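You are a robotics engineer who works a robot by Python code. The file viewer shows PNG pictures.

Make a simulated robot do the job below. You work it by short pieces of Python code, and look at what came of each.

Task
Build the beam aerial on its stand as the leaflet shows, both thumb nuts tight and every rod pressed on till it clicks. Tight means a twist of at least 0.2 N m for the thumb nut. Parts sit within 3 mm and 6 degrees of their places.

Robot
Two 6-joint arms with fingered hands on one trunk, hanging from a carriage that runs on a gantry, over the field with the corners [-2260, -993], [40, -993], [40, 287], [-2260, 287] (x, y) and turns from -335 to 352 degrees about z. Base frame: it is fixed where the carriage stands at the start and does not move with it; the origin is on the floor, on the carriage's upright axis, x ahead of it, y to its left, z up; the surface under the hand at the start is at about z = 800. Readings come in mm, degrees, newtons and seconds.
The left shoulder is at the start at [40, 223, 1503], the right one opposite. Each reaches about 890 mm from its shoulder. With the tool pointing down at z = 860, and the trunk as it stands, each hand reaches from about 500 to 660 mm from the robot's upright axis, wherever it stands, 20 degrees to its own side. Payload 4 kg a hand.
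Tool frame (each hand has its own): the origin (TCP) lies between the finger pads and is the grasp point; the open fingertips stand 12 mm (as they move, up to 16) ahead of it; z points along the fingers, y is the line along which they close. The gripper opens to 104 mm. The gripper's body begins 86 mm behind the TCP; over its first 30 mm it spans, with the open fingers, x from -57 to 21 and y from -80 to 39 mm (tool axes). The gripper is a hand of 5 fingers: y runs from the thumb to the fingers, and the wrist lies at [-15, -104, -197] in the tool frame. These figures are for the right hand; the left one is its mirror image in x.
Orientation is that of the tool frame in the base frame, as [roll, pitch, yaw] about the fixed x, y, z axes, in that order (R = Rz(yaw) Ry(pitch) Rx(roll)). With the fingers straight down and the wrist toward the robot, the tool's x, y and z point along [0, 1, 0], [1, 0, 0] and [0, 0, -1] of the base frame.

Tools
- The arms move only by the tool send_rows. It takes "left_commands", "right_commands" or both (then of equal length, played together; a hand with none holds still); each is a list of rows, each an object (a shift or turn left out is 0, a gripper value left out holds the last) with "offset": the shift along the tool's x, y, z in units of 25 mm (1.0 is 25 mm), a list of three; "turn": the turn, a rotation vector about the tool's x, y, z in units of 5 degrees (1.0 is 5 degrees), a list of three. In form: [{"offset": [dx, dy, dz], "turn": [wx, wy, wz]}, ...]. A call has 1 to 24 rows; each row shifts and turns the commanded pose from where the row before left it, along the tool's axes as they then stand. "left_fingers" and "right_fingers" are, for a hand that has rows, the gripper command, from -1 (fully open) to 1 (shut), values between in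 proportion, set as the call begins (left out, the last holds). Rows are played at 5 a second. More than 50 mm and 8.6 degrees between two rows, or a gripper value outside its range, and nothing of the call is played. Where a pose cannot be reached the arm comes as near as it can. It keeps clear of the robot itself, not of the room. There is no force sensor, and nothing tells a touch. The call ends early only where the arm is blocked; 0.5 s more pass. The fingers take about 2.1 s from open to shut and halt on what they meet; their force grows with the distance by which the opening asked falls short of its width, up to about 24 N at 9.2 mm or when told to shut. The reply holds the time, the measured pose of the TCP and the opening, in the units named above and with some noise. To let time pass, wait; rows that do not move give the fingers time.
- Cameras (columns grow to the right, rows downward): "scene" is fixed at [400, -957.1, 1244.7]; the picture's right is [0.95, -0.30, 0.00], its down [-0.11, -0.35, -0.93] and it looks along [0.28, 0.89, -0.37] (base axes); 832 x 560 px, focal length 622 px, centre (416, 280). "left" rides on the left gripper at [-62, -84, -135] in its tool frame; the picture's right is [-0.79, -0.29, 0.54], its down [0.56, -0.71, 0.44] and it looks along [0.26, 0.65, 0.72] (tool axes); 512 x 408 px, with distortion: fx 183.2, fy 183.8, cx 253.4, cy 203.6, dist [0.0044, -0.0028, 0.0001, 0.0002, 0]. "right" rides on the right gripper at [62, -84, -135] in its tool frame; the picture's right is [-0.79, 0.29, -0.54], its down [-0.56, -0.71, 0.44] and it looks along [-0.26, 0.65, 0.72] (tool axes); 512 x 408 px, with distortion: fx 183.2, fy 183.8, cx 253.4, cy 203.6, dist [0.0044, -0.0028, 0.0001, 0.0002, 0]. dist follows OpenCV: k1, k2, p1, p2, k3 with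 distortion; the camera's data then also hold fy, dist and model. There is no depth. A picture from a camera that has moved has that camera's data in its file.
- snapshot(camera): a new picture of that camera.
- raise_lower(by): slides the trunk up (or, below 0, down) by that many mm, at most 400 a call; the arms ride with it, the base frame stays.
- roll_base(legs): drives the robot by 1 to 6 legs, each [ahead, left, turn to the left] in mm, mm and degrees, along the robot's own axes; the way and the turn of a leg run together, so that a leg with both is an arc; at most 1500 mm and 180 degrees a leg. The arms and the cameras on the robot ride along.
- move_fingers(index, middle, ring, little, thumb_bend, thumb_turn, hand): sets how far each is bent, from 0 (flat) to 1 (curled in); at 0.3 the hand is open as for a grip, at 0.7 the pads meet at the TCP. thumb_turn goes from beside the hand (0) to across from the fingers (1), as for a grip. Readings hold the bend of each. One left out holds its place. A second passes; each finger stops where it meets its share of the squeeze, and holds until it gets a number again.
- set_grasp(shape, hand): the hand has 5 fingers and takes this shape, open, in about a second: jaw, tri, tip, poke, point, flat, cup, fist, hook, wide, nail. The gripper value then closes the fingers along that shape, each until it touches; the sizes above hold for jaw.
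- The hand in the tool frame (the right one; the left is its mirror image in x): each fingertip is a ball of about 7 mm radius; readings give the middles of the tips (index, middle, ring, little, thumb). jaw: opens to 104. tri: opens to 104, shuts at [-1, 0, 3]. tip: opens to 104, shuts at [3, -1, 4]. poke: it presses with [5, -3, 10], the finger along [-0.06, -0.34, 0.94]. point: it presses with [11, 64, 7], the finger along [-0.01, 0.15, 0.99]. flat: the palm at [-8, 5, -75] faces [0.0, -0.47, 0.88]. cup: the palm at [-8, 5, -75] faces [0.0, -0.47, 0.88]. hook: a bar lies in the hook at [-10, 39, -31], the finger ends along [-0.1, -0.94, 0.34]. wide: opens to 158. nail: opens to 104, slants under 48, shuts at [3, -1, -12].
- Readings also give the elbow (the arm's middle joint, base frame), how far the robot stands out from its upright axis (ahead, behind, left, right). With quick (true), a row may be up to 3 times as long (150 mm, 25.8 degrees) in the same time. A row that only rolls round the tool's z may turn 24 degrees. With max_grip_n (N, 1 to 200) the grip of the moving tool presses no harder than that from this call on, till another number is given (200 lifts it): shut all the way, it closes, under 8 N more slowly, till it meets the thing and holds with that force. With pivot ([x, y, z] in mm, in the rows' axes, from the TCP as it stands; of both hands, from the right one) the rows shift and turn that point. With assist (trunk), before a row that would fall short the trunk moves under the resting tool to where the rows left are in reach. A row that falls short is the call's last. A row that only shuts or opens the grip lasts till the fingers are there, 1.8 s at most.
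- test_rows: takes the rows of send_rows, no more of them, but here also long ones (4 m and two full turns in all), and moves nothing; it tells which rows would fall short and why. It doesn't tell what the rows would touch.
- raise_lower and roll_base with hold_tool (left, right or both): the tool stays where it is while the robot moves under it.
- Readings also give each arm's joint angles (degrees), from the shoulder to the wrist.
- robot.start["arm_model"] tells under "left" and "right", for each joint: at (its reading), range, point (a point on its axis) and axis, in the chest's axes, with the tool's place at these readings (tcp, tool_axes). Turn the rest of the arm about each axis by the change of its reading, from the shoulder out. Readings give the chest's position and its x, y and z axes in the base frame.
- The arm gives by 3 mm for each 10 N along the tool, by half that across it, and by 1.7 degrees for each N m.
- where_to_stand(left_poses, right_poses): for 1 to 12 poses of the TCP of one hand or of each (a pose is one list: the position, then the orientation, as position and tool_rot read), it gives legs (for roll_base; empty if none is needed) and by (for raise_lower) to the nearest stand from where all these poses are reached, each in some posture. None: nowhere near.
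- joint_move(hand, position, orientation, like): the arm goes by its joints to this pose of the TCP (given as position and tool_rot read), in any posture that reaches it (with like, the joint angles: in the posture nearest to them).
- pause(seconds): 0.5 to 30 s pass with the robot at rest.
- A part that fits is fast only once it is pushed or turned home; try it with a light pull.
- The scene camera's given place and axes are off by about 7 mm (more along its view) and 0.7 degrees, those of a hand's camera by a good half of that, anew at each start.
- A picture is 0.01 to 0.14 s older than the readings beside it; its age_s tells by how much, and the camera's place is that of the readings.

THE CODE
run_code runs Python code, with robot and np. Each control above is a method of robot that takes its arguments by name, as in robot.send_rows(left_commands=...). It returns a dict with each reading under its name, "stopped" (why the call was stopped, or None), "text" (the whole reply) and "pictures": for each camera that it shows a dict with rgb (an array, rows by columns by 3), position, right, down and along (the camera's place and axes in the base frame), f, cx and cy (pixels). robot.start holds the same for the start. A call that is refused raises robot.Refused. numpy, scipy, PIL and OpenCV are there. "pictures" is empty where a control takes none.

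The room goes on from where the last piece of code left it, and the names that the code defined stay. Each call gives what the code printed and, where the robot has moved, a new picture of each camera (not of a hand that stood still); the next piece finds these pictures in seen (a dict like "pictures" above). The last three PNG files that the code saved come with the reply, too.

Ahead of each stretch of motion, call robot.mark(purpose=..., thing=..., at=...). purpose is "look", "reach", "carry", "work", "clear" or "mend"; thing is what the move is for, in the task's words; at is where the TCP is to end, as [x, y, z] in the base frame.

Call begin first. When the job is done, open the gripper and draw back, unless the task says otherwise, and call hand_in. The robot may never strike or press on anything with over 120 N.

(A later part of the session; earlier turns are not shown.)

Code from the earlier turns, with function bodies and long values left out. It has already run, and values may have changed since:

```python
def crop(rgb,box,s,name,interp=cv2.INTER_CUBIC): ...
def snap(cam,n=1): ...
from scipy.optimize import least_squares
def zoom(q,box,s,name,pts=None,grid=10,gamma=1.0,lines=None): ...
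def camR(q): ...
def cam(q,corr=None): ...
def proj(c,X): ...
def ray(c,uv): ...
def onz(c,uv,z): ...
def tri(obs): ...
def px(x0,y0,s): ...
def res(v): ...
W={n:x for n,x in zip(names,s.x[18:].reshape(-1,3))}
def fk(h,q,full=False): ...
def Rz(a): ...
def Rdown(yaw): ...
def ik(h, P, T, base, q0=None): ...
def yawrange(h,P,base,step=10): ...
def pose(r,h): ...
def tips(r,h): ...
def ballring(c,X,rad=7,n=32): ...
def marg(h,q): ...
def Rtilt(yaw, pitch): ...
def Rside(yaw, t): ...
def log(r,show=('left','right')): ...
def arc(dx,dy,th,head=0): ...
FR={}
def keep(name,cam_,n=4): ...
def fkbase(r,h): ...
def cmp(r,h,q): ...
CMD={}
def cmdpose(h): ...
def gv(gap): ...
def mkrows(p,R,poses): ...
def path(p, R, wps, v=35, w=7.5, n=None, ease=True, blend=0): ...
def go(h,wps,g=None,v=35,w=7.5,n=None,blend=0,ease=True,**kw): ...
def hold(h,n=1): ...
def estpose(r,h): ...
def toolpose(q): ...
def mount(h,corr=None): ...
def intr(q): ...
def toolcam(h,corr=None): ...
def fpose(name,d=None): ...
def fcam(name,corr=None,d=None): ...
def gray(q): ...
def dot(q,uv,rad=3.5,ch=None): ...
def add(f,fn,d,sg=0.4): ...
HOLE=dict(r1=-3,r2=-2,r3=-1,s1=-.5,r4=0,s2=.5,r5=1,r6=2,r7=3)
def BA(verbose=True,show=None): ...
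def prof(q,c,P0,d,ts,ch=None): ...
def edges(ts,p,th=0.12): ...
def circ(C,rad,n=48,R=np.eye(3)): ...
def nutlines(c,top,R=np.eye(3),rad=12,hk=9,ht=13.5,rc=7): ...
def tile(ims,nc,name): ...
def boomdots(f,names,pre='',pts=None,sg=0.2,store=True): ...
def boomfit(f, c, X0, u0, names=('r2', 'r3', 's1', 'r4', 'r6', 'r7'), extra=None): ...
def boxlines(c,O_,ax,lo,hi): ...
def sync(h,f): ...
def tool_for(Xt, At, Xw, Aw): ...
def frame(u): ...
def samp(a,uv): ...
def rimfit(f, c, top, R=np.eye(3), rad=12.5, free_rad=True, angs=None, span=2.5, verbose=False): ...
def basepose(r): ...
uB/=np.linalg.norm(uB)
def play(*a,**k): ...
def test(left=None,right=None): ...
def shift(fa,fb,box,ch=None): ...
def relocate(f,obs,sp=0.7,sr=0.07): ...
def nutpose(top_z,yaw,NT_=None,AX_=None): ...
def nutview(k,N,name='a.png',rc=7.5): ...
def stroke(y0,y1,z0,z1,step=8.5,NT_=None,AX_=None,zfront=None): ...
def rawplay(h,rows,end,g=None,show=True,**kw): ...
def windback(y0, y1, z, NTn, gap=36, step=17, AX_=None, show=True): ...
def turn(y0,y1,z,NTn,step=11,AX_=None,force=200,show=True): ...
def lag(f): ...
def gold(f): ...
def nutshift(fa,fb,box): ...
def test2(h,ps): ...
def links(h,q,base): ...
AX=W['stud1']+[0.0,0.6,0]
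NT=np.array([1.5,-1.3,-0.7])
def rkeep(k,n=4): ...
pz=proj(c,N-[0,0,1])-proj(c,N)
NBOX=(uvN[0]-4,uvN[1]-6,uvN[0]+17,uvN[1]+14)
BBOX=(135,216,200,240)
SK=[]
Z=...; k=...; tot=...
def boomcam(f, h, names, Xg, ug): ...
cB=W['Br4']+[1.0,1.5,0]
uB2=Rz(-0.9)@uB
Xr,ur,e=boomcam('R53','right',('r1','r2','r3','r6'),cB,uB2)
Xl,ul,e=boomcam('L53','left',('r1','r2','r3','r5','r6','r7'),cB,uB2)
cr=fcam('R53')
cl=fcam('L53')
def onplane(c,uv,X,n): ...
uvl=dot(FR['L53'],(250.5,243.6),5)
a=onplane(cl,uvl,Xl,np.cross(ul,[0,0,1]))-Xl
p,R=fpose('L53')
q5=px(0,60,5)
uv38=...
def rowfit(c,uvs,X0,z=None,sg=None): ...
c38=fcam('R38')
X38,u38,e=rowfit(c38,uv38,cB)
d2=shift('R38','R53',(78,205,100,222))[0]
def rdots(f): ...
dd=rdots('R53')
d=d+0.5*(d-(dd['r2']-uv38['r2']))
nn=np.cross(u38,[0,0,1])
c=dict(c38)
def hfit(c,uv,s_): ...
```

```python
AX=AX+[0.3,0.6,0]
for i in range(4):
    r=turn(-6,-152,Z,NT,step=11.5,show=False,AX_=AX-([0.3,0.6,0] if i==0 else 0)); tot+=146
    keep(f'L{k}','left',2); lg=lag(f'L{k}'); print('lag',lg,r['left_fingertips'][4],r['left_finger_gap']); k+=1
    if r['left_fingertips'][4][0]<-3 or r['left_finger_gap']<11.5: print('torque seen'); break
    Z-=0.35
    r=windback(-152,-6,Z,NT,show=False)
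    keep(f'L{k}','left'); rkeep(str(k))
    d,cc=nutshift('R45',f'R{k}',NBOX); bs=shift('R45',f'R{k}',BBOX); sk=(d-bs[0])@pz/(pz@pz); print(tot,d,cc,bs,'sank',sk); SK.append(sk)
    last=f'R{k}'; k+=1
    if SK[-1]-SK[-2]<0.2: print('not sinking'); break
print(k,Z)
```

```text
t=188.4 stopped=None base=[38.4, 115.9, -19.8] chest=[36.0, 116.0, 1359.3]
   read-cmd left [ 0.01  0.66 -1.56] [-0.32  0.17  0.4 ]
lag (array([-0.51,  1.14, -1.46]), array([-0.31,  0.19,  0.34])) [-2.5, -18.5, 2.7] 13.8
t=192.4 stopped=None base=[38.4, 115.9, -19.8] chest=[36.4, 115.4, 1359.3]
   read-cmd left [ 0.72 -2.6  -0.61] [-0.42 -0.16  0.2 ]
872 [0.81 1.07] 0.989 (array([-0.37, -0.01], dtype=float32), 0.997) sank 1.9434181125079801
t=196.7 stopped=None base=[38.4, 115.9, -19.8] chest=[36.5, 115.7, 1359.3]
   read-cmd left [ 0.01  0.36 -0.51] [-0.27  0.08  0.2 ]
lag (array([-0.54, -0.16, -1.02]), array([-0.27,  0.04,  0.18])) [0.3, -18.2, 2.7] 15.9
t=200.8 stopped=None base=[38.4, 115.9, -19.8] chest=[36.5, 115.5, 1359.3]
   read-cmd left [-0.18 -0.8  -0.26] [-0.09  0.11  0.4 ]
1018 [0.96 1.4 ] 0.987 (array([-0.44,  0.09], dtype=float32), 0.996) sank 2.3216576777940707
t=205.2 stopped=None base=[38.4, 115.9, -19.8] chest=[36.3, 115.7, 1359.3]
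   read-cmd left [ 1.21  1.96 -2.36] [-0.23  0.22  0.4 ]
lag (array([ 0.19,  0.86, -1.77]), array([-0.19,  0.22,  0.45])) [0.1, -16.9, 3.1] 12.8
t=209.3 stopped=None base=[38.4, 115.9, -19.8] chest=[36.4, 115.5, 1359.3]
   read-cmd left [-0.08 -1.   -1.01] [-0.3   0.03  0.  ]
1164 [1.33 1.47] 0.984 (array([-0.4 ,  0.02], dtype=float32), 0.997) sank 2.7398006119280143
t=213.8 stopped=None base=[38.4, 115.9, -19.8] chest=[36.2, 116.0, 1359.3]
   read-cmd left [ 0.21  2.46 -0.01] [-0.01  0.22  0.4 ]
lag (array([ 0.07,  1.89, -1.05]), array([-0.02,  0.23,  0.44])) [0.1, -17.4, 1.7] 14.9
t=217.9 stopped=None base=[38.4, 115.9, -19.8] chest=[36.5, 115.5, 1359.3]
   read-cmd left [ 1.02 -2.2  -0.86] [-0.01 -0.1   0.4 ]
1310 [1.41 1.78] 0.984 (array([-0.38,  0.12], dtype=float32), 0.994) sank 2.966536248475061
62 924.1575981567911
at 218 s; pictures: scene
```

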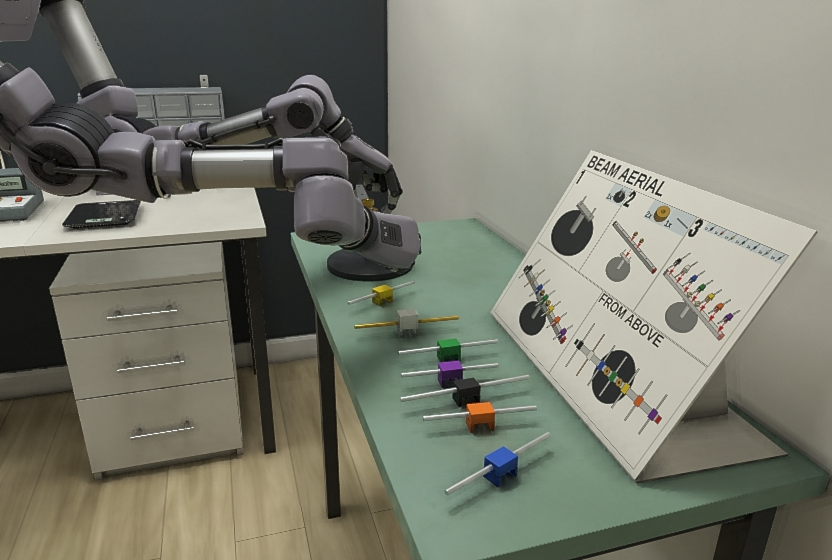

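```python
def turnmore(y0,y1,z,NTn,first=False,step=10):
    d=y1-y0; n=int(np.ceil(abs(d)/step)); 
    rows=([{'offset':[0,0,0]}]*2 if first else [])+[{'turn':[0,0,float(-d/n/5)]}]*n
    return rawplay('left',rows,nutpose(z,y1,NTn),g=1.0,pivot=[float(x) for x in NTn],max_grip_n=200,show=False)
def state(f,r):
    lg=lag(f); print(f,'lag',lg[0],lg[1],'tips',r['left_fingertips'][0],r['left_fingertips'][1],r['left_fingertips'][4],'gap',r['left_finger_gap'],'tt',r['left_bend'][5]); return lg
y=-6; fr=[]
for i in range(4):
    r=turnmore(y,y-36.5,Z,NT,first=(i==0)); y-=36.5; tot+=36.5
    f=f'L{k}'; keep(f,'left',3); k+=1; fr.append(f); lg=state(f,r)
    th=r['left_fingertips'][4]
    if th[0]<-2.6 or th[1]>-15.5 or r['left_finger_gap']<12 or np.linalg.norm(lg[0][:2])>3.5: print('torque seen'); break
print(tot,y)
tile([zoom(FR[f],(228,212,282,276),9,None,grid=0,gamma=.6) for f in fr],2,'a.png')
```

```text
t=220.4 stopped=None base=[38.3, 115.9, -19.8] chest=[36.2, 115.5, 1359.3]
   read-cmd left [-0.49  0.26 -0.86] [-0.29  0.13  0.1 ]
L62 lag [-0.09 -1.01 -1.15] [-0.28  0.11  0.05] tips [-7.6, 13.2, 3.6] [10.7, 13.7, 3.7] [-0.9, -19.2, 2.1] gap 17.4 tt 1.0
t=221.6 stopped=None base=[38.3, 115.9, -19.8] chest=[36.2, 115.7, 1359.3]
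   read-cmd left [-0.02 -1.16 -3.06] [-0.29 -0.06  0.5 ]
L63 lag [-0.15 -1.12 -1.88] [-0.29 -0.08  0.38] tips [-7.5, 12.6, 2.8] [10.7, 13.7, 3.7] [0.2, -18.5, 1.8] gap 16.9 tt 1.0
t=222.7 stopped=None base=[38.4, 115.9, -19.8] chest=[36.1, 115.7, 1359.3]
   read-cmd left [-0.33  0.1  -1.06] [-0.36  0.17  0.6 ]
L64 lag [-0.48 -0.34 -1.13] [-0.37  0.07  0.49] tips [-7.6, 13.2, 3.1] [10.7, 13.7, 3.7] [-0.8, -19.4, 1.8] gap 16.7 tt 1.0
t=224.3 stopped=None base=[38.4, 115.9, -19.8] chest=[36.5, 115.7, 1357.4]
   read-cmd left [-0.19  0.06 -1.96] [-0.01  0.22  0.4 ]
L65 lag [-0.04 -0.36 -1.58] [-0.04  0.28  0.44] tips [-7.6, 13.2, 3.1] [10.7, 13.7, 3.7] [0.2, -18.5, 1.7] gap 16.9 tt 1.0
1456.0 -152.0
at 224 s; pictures: scene, left, a.png
```

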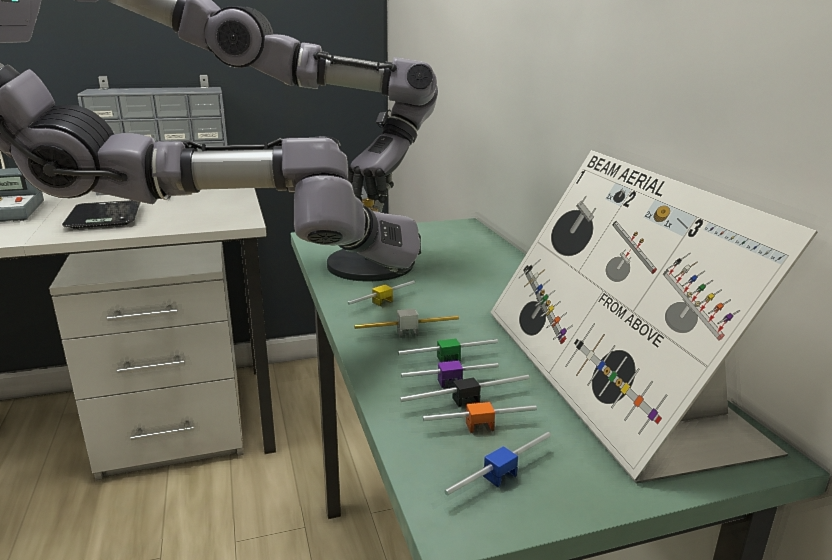

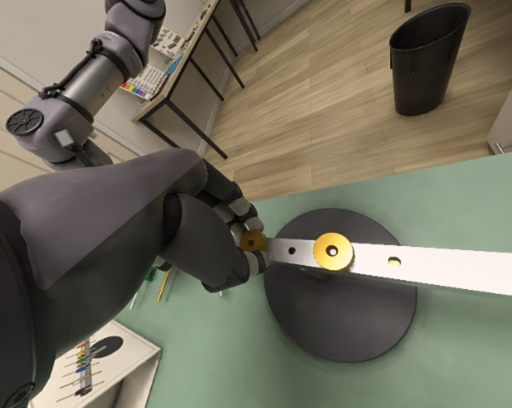

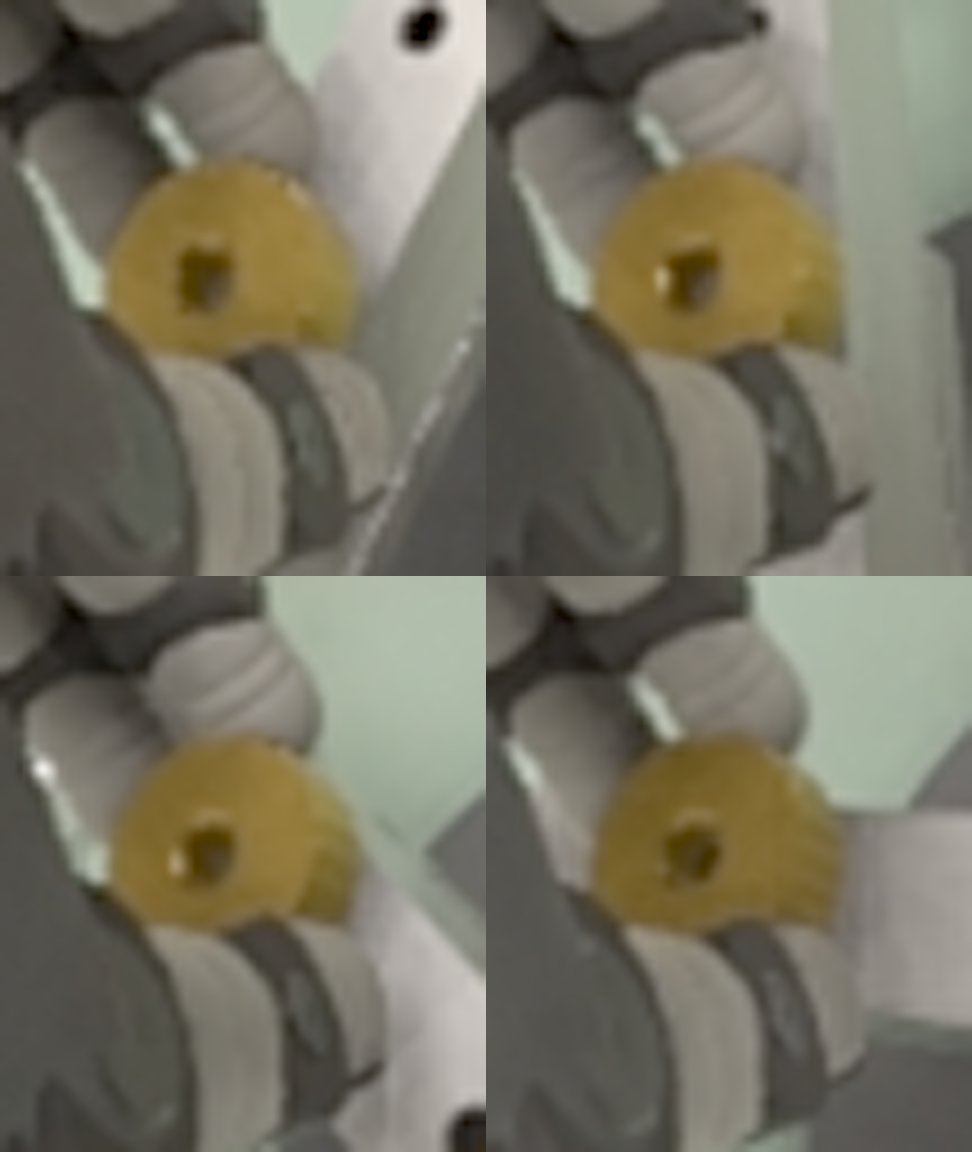

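```python
Z+=0.8
r=windback(-152,-6,Z,NT,show=False)
keep(f'L{k}','left'); rkeep(str(k))
d,cc=nutshift('R45',f'R{k}',NBOX); bs=shift('R45',f'R{k}',BBOX); sk=(d-bs[0])@pz/(pz@pz); print(tot,d,cc,bs,'sank',sk); SK.append(sk); k+=1
y=-6; fr=[]
for i in range(5):
    r=turnmore(y,y-29,Z,NT,first=(i==0)); y-=29; tot+=29
    f=f'L{k}'; keep(f,'left',3); k+=1; fr.append(f); lg=state(f,r)
    th=r['left_fingertips'][4]
    if th[0]<-2.6 or th[1]>-15.5 or r['left_finger_gap']<12 or np.linalg.norm(lg[0][:2])>3.5: print('torque seen'); break
print(tot,y)
tile([zoom(FR[f],(228,212,282,276),9,None,grid=0,gamma=.6) for f in fr],3,'a.png')
```

```text
t=228.4 stopped=None base=[38.4, 115.9, -19.8] chest=[37.5, 116.3, 1358.3]
   read-cmd left [ 1.62  0.   -1.16] [0.  0.  0.5]
1456.0 [1.59 1.84] 0.982 (array([-0.51,  0.11], dtype=float32), 0.996) sank 3.2994486711062145
t=230.7 stopped=None base=[38.4, 115.8, -19.8] chest=[37.3, 116.3, 1358.3]
   read-cmd left [-0.25 -0.45 -0.06] [0.06 0.08 0.6 ]
L67 lag [-0.02 -0.22 -0.42] [0.05 0.1  0.54] tips [-6.8, 12.5, 3.9] [10.4, 12.5, 4.2] [-0.4, -18.1, 3.4] gap 15.3 tt 1.0
t=231.8 stopped=None base=[38.4, 115.9, -19.8] chest=[37.6, 116.7, 1358.4]
   read-cmd left [0.03 0.5  0.74] [-0.09 -0.27  0.2 ]
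L68 lag [0.57 0.48 0.29] [-0.13 -0.26  0.23] tips [-5.9, 10.8, 3.3] [10.6, 15.0, 4.1] [-4.3, -18.5, 2.4] gap 14.8 tt 0.99
torque seen
1514.0 -64
at 232 s; pictures: scene, left, a.png
```

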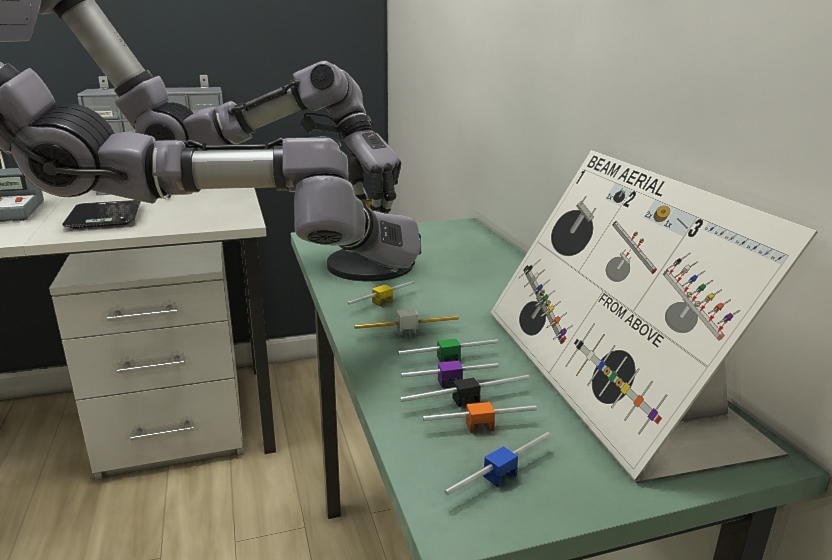

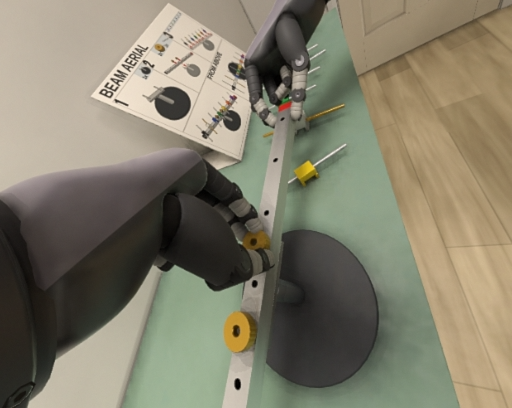

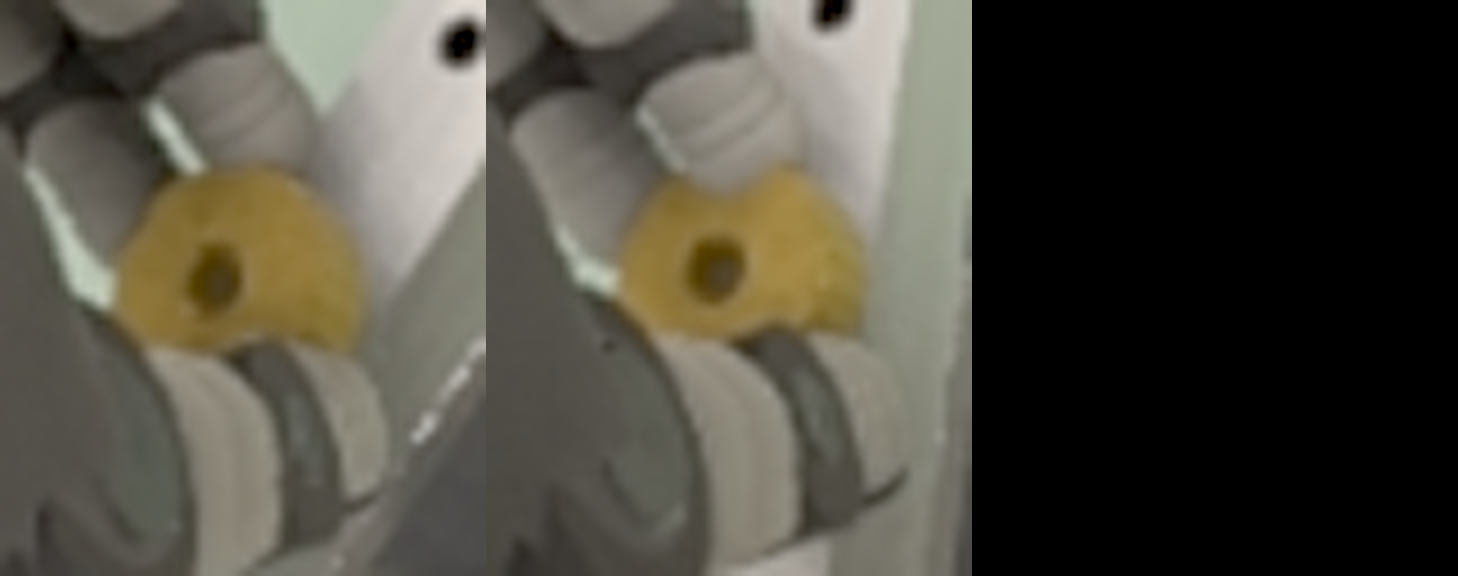

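```python
fr=['L68']
for i in range(2):
    r=turnmore(y,y-10,Z,NT,step=5); y-=10; tot+=10
    f=f'L{k}'; keep(f,'left',6); k+=1; fr.append(f); lg=state(f,r)
    th=r['left_fingertips'][4]
    if th[0]<-7.5 or th[1]>-15 or np.linalg.norm(lg[0][:2])>3.5: print('enough'); break
print(tot,y,k)
tile([zoom(FR[f],(228,212,282,276),9,None,grid=0,gamma=.6) for f in fr],3,'a.png')
```

```text
t=232.7 stopped=None base=[38.3, 115.9, -19.8] chest=[37.5, 116.6, 1358.3]
   read-cmd left [ 0.84 -0.76 -0.26] [-0.1  -0.03  0.3 ]
L69 lag [ 0.76 -0.23 -0.17] [-0.12  0.02  0.24] tips [-5.5, 10.7, 4.8] [9.7, 12.8, 3.4] [-1.9, -19.9, 2.8] gap 12.9 tt 1.0
t=233.6 stopped=None base=[38.4, 115.8, -19.8] chest=[37.8, 116.5, 1358.3]
   read-cmd left [ 2.61 -0.27 -0.66] [-0.39 -0.14  0.2 ]
L70 lag [ 1.84 -0.26 -0.51] [-0.37 -0.12  0.3 ] tips [-5.5, 10.9, 3.3] [9.7, 12.8, 3.4] [-3.1, -20.4, 4.0] gap 13.0 tt 0.99
1534.0 -84 71
at 234 s; pictures: scene, left, a.png
```

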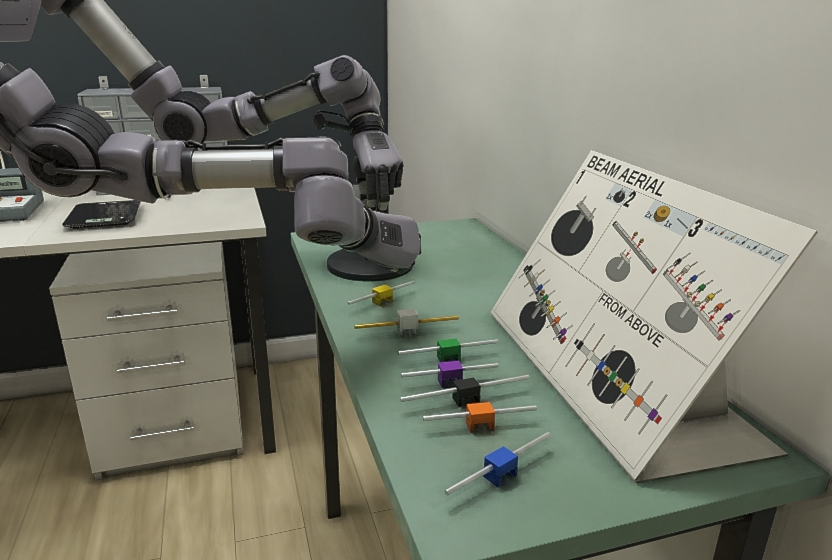

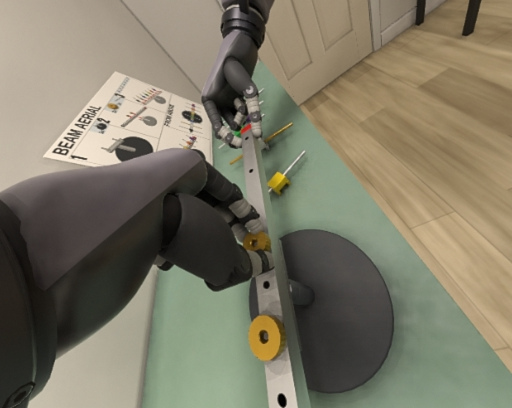

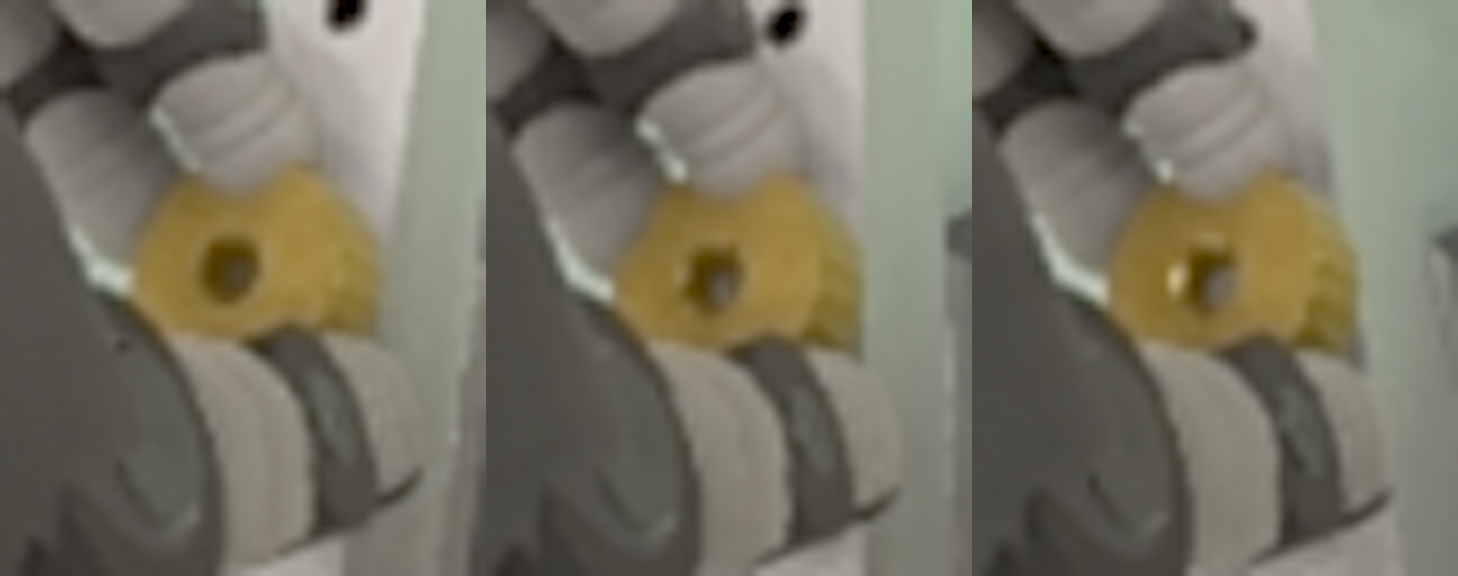

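```python
fr=['L70']
for i in range(2):
    r=turnmore(y,y-10,Z,NT,step=5); y-=10; tot+=10
    f=f'L{k}'; keep(f,'left',6); k+=1; fr.append(f); lg=state(f,r)
    th=r['left_fingertips'][4]
    if th[0]<-7.5 or th[1]>-15 or np.linalg.norm(lg[0][:2])>3.5: print('enough'); break
print(tot,y,k); fA=f; rkeep('A1',4)
tile([zoom(FR[f],(228,212,282,276),9,None,grid=0,gamma=.6) for f in fr],3,'a.png')
```

```text
t=234.5 stopped=None base=[38.3, 115.8, -19.8] chest=[37.7, 116.3, 1358.3]
   read-cmd left [ 2.44 -1.93 -0.26] [-0.5   0.03  0.5 ]
L71 lag [ 1.76 -1.6   0.21] [-0.48  0.12  0.52] tips [-6.3, 13.9, 5.2] [9.7, 12.8, 3.4] [-2.7, -20.9, 3.7] gap 11.7 tt 0.99
t=235.4 stopped=None base=[38.3, 115.8, -19.8] chest=[39.6, 115.7, 1360.6]
   read-cmd left [ 5.83 -3.03  8.94] [-0.14 -0.58  0.3 ]
L72 lag [ 6.98 -1.72 10.22] [-0.14 -0.49  0.33] tips [-6.2, 6.0, 4.7] [10.1, 2.7, 3.0] [-0.1, -11.5, 2.4] gap 5.1 tt 1.0
enough
1554.0 -104 73
at 236 s; pictures: scene, right, left, a.png
```

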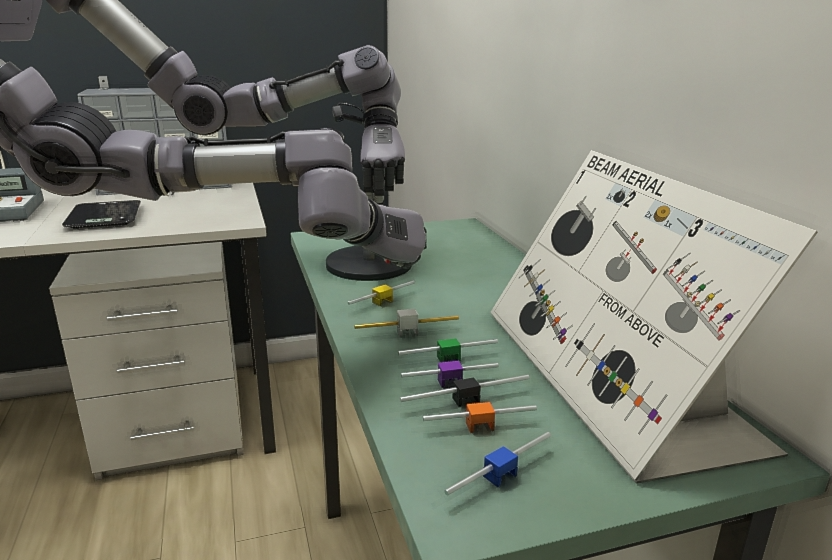

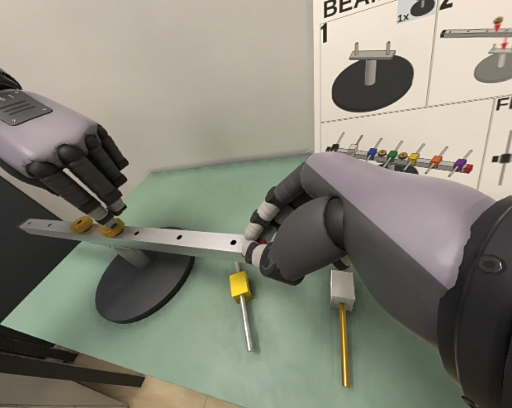

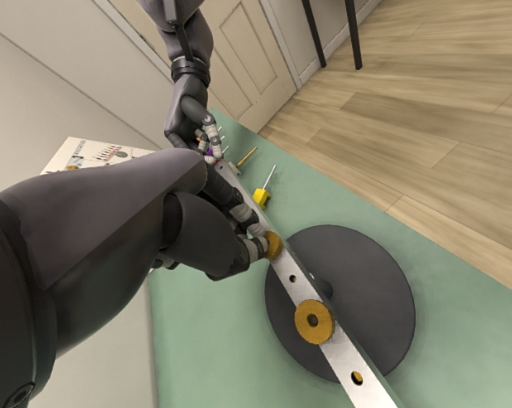

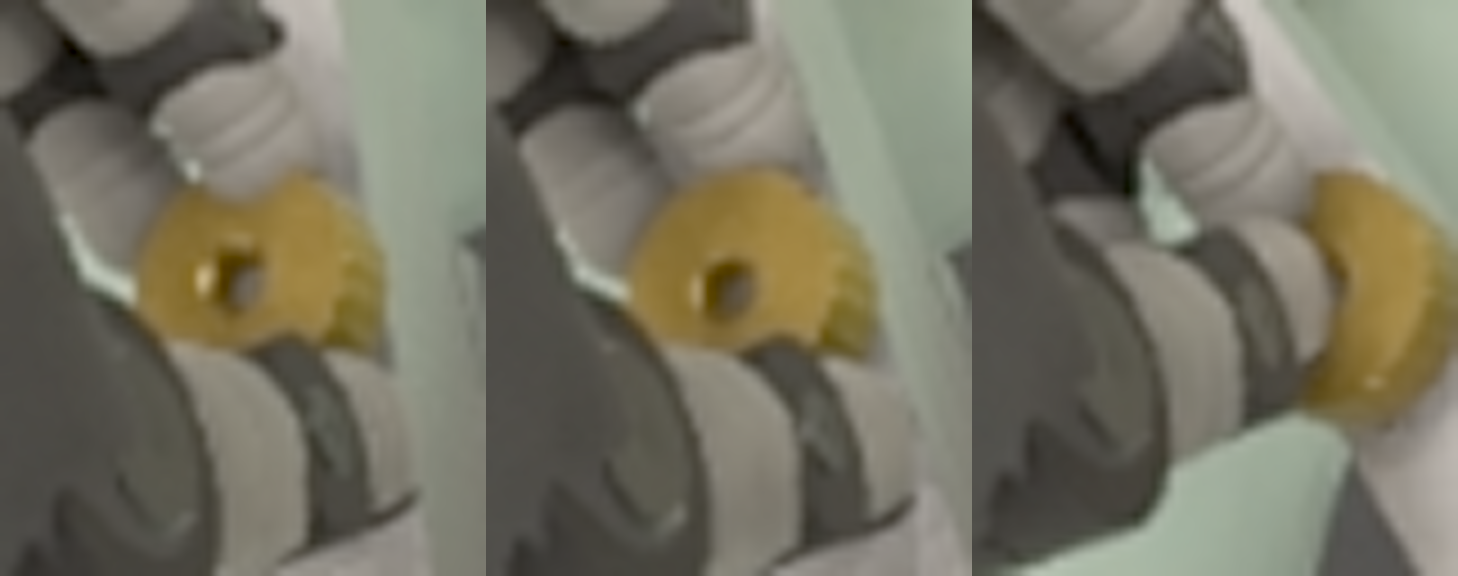

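```python
print(r['text'])
keep('sc72','scene')
for f in ('sc37','sc42','sc72'):
    pass
tile([zoom(FR[f],(320,195,440,290),6,None,grid=0,gamma=.7) for f in('sc42','sc72')],2,'a.png')
tile([zoom(FR[f],(60,190,300,330),5,None,grid=0,gamma=.7) for f in('R66','RA1')],1,'b.png')
```

```text
clock: 235.4
left_position: [657.9, 134.5, 933.2]
left_tool_rot: [-180.0, -0.6, -13.7]
left_finger_gap: 5.1
left_shape: tri
left_bend: [0.7, 0.71, 0.96, 0.97, 0.66, 1.0]
left_fingertips: [[-6.2, 6.0, 4.7], [10.1, 2.7, 3.0], [25.9, -7.6, -57.6], [41.8, -8.6, -64.3], [-0.1, -11.5, 2.4]]
left_joint angles: [36.1, 7.5, 0.0, 71.4, 44.1, -101.5, -76.7]
left_elbow: [374.7, 278.7, 1103.4]
right_position: [638.7, -50.1, 913.8]
right_tool_rot: [178.5, -49.6, 85.4]
right_finger_gap: 14.6
right_shape: tri
right_bend: [0.71, 0.68, 1.0, 1.0, 0.62, 1.0]
right_fingertips: [[6.5, 6.9, 3.0], [-10.4, 10.2, 3.0], [-27.0, -4.3, -65.9], [-42.8, -7.4, -71.2], [0.0, -15.6, 1.9]]
right_joint angles: [32.4, -13.9, 0.0, 58.9, 40.5, -59.2, -4.1]
right_elbow: [219.3, -98.7, 1091.7]
left joints allow a turn about the tool's z of: [40.0, -100.0]
trunk travel left (down, up): [-533.0, 267.0]
robot x, y, heading: [38.3, 115.8, -19.8]
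stands out: [684.0, 94.0, 385.0, 290.0]
chest position: [39.6, 115.7, 1360.6]
chest axes: [[0.9407, -0.3394, 0.0018], [0.3394, 0.9407, -0.0003], [-0.0016, 0.0009, 1.0]]
at 236 s; pictures: a.png, b.png
```

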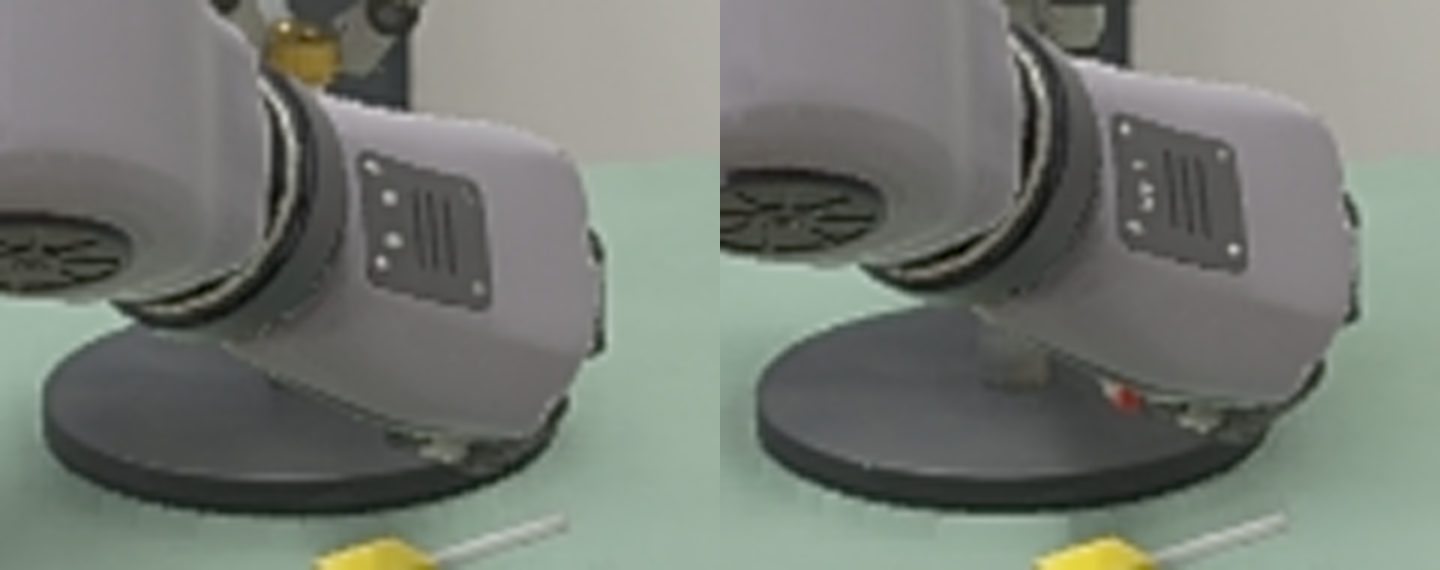

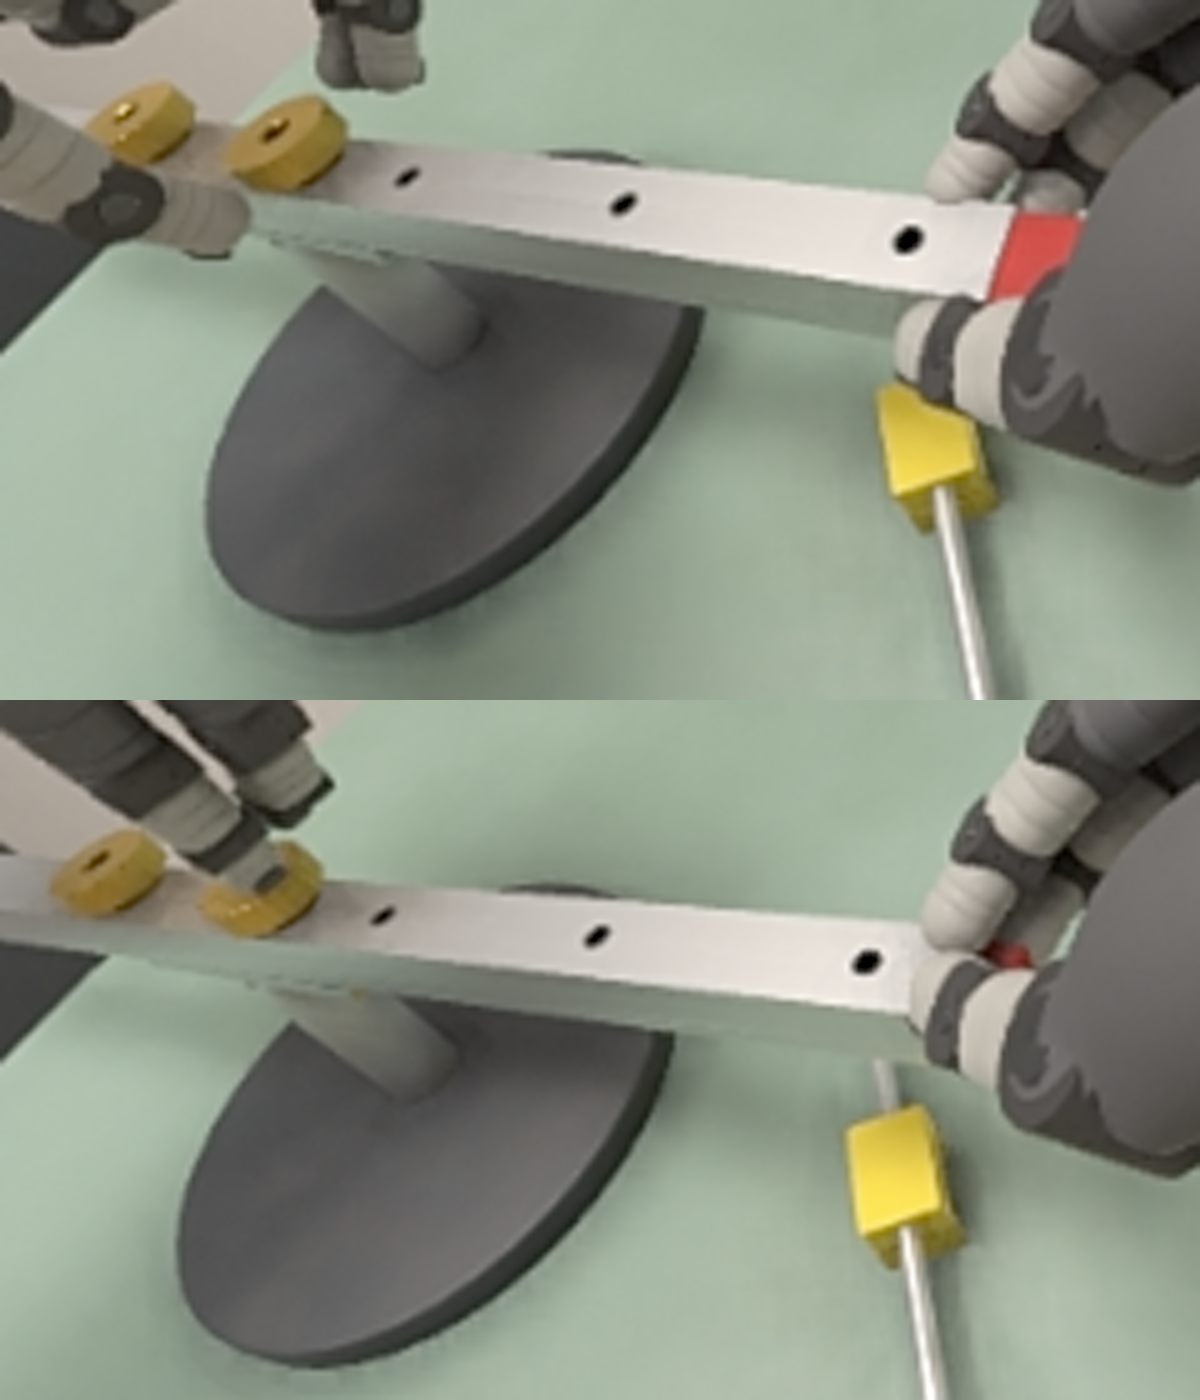

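```python
pl,Rl=CMD['left']; pr,Rr=CMD['right']
dl=np.array([6.5,-2.0,0]); dr=np.array([1.8,-4.5,0])
robot.mark(purpose='clear',thing='thumb nut',at=(pl+dl+[0,0,32]).tolist())
L=[(pl+dl*a+[0,0,z],Rz(w)@Rl) for a,z,w in ((.5,5,0),(.9,10,0),(1,16,2),(1,24,6),(1,32,10))]
Rr_=[(pr+dr*a+[0,y,z],Rr) for a,y,z in ((.5,0,5),(.9,0,10),(1,-4,16),(1,-11,24),(1,-18,32))]
r=play(left=L,right=Rr_,lf=gv(40),rf=gv(40))
keep('L73','left'); keep('R73','right'); keep('sc73','scene')
tile([zoom(FR[f],(320,195,440,290),6,None,grid=0,gamma=.7) for f in('sc42','sc73')],2,'a.png')
c=fcam('R73'); zoom(FR['R73'],(0,180,300,350),5,'b.png',grid=20,gamma=.7,pts=[proj(c,W['B'+n]) for n in HOLE])
c=fcam('L73'); zoom(FR['L73'],(190,130,440,408),5,'c.png',grid=20,gamma=.7,pts=[proj(c,W['B'+n]) for n in HOLE])
```

```text
t=237.1 stopped=None base=[38.4, 115.8, -19.8] chest=[36.9, 117.1, 1358.3]
 left: p=[659.6, 134.2, 955.5] rot=[180.0, 0.1, -3.7] gap=41.2 q=[33.8, 7.8, 0.0, 79.2, 43.5, -100.0, -64.7]
   tips=[[-7.7, 27.4, 4.3], [10.9, 27.7, 3.9], [25.8, -6.8, -55.4], [42.6, -9.8, -61.8], [0.2, -29.2, 2.8]] bend=[0.55, 0.55, 0.95, 0.96, 0.52, 1.0]
 right: p=[636.8, -66.2, 935.0] rot=[179.8, -50.0, 84.5] gap=38.8 q=[32.8, -12.7, 0.0, 63.2, 40.1, -63.6, -0.7]
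   tips=[[8.1, 26.9, 4.5], [-10.0, 27.2, 4.3], [-26.1, -7.4, -55.5], [-41.8, -9.1, -62.2], [0.5, -28.0, 2.8]] bend=[0.55, 0.54, 0.95, 0.96, 0.55, 1.0]
   read-cmd left [ 1.03 -1.33 -0.76] [0.01 0.1  0.3 ]
   read-cmd right [-1.78  1.94 -0.85] [-0.01 -0.13  0.05]
at 237 s; pictures: scene, right, left, a.png, b.png, c.png
```

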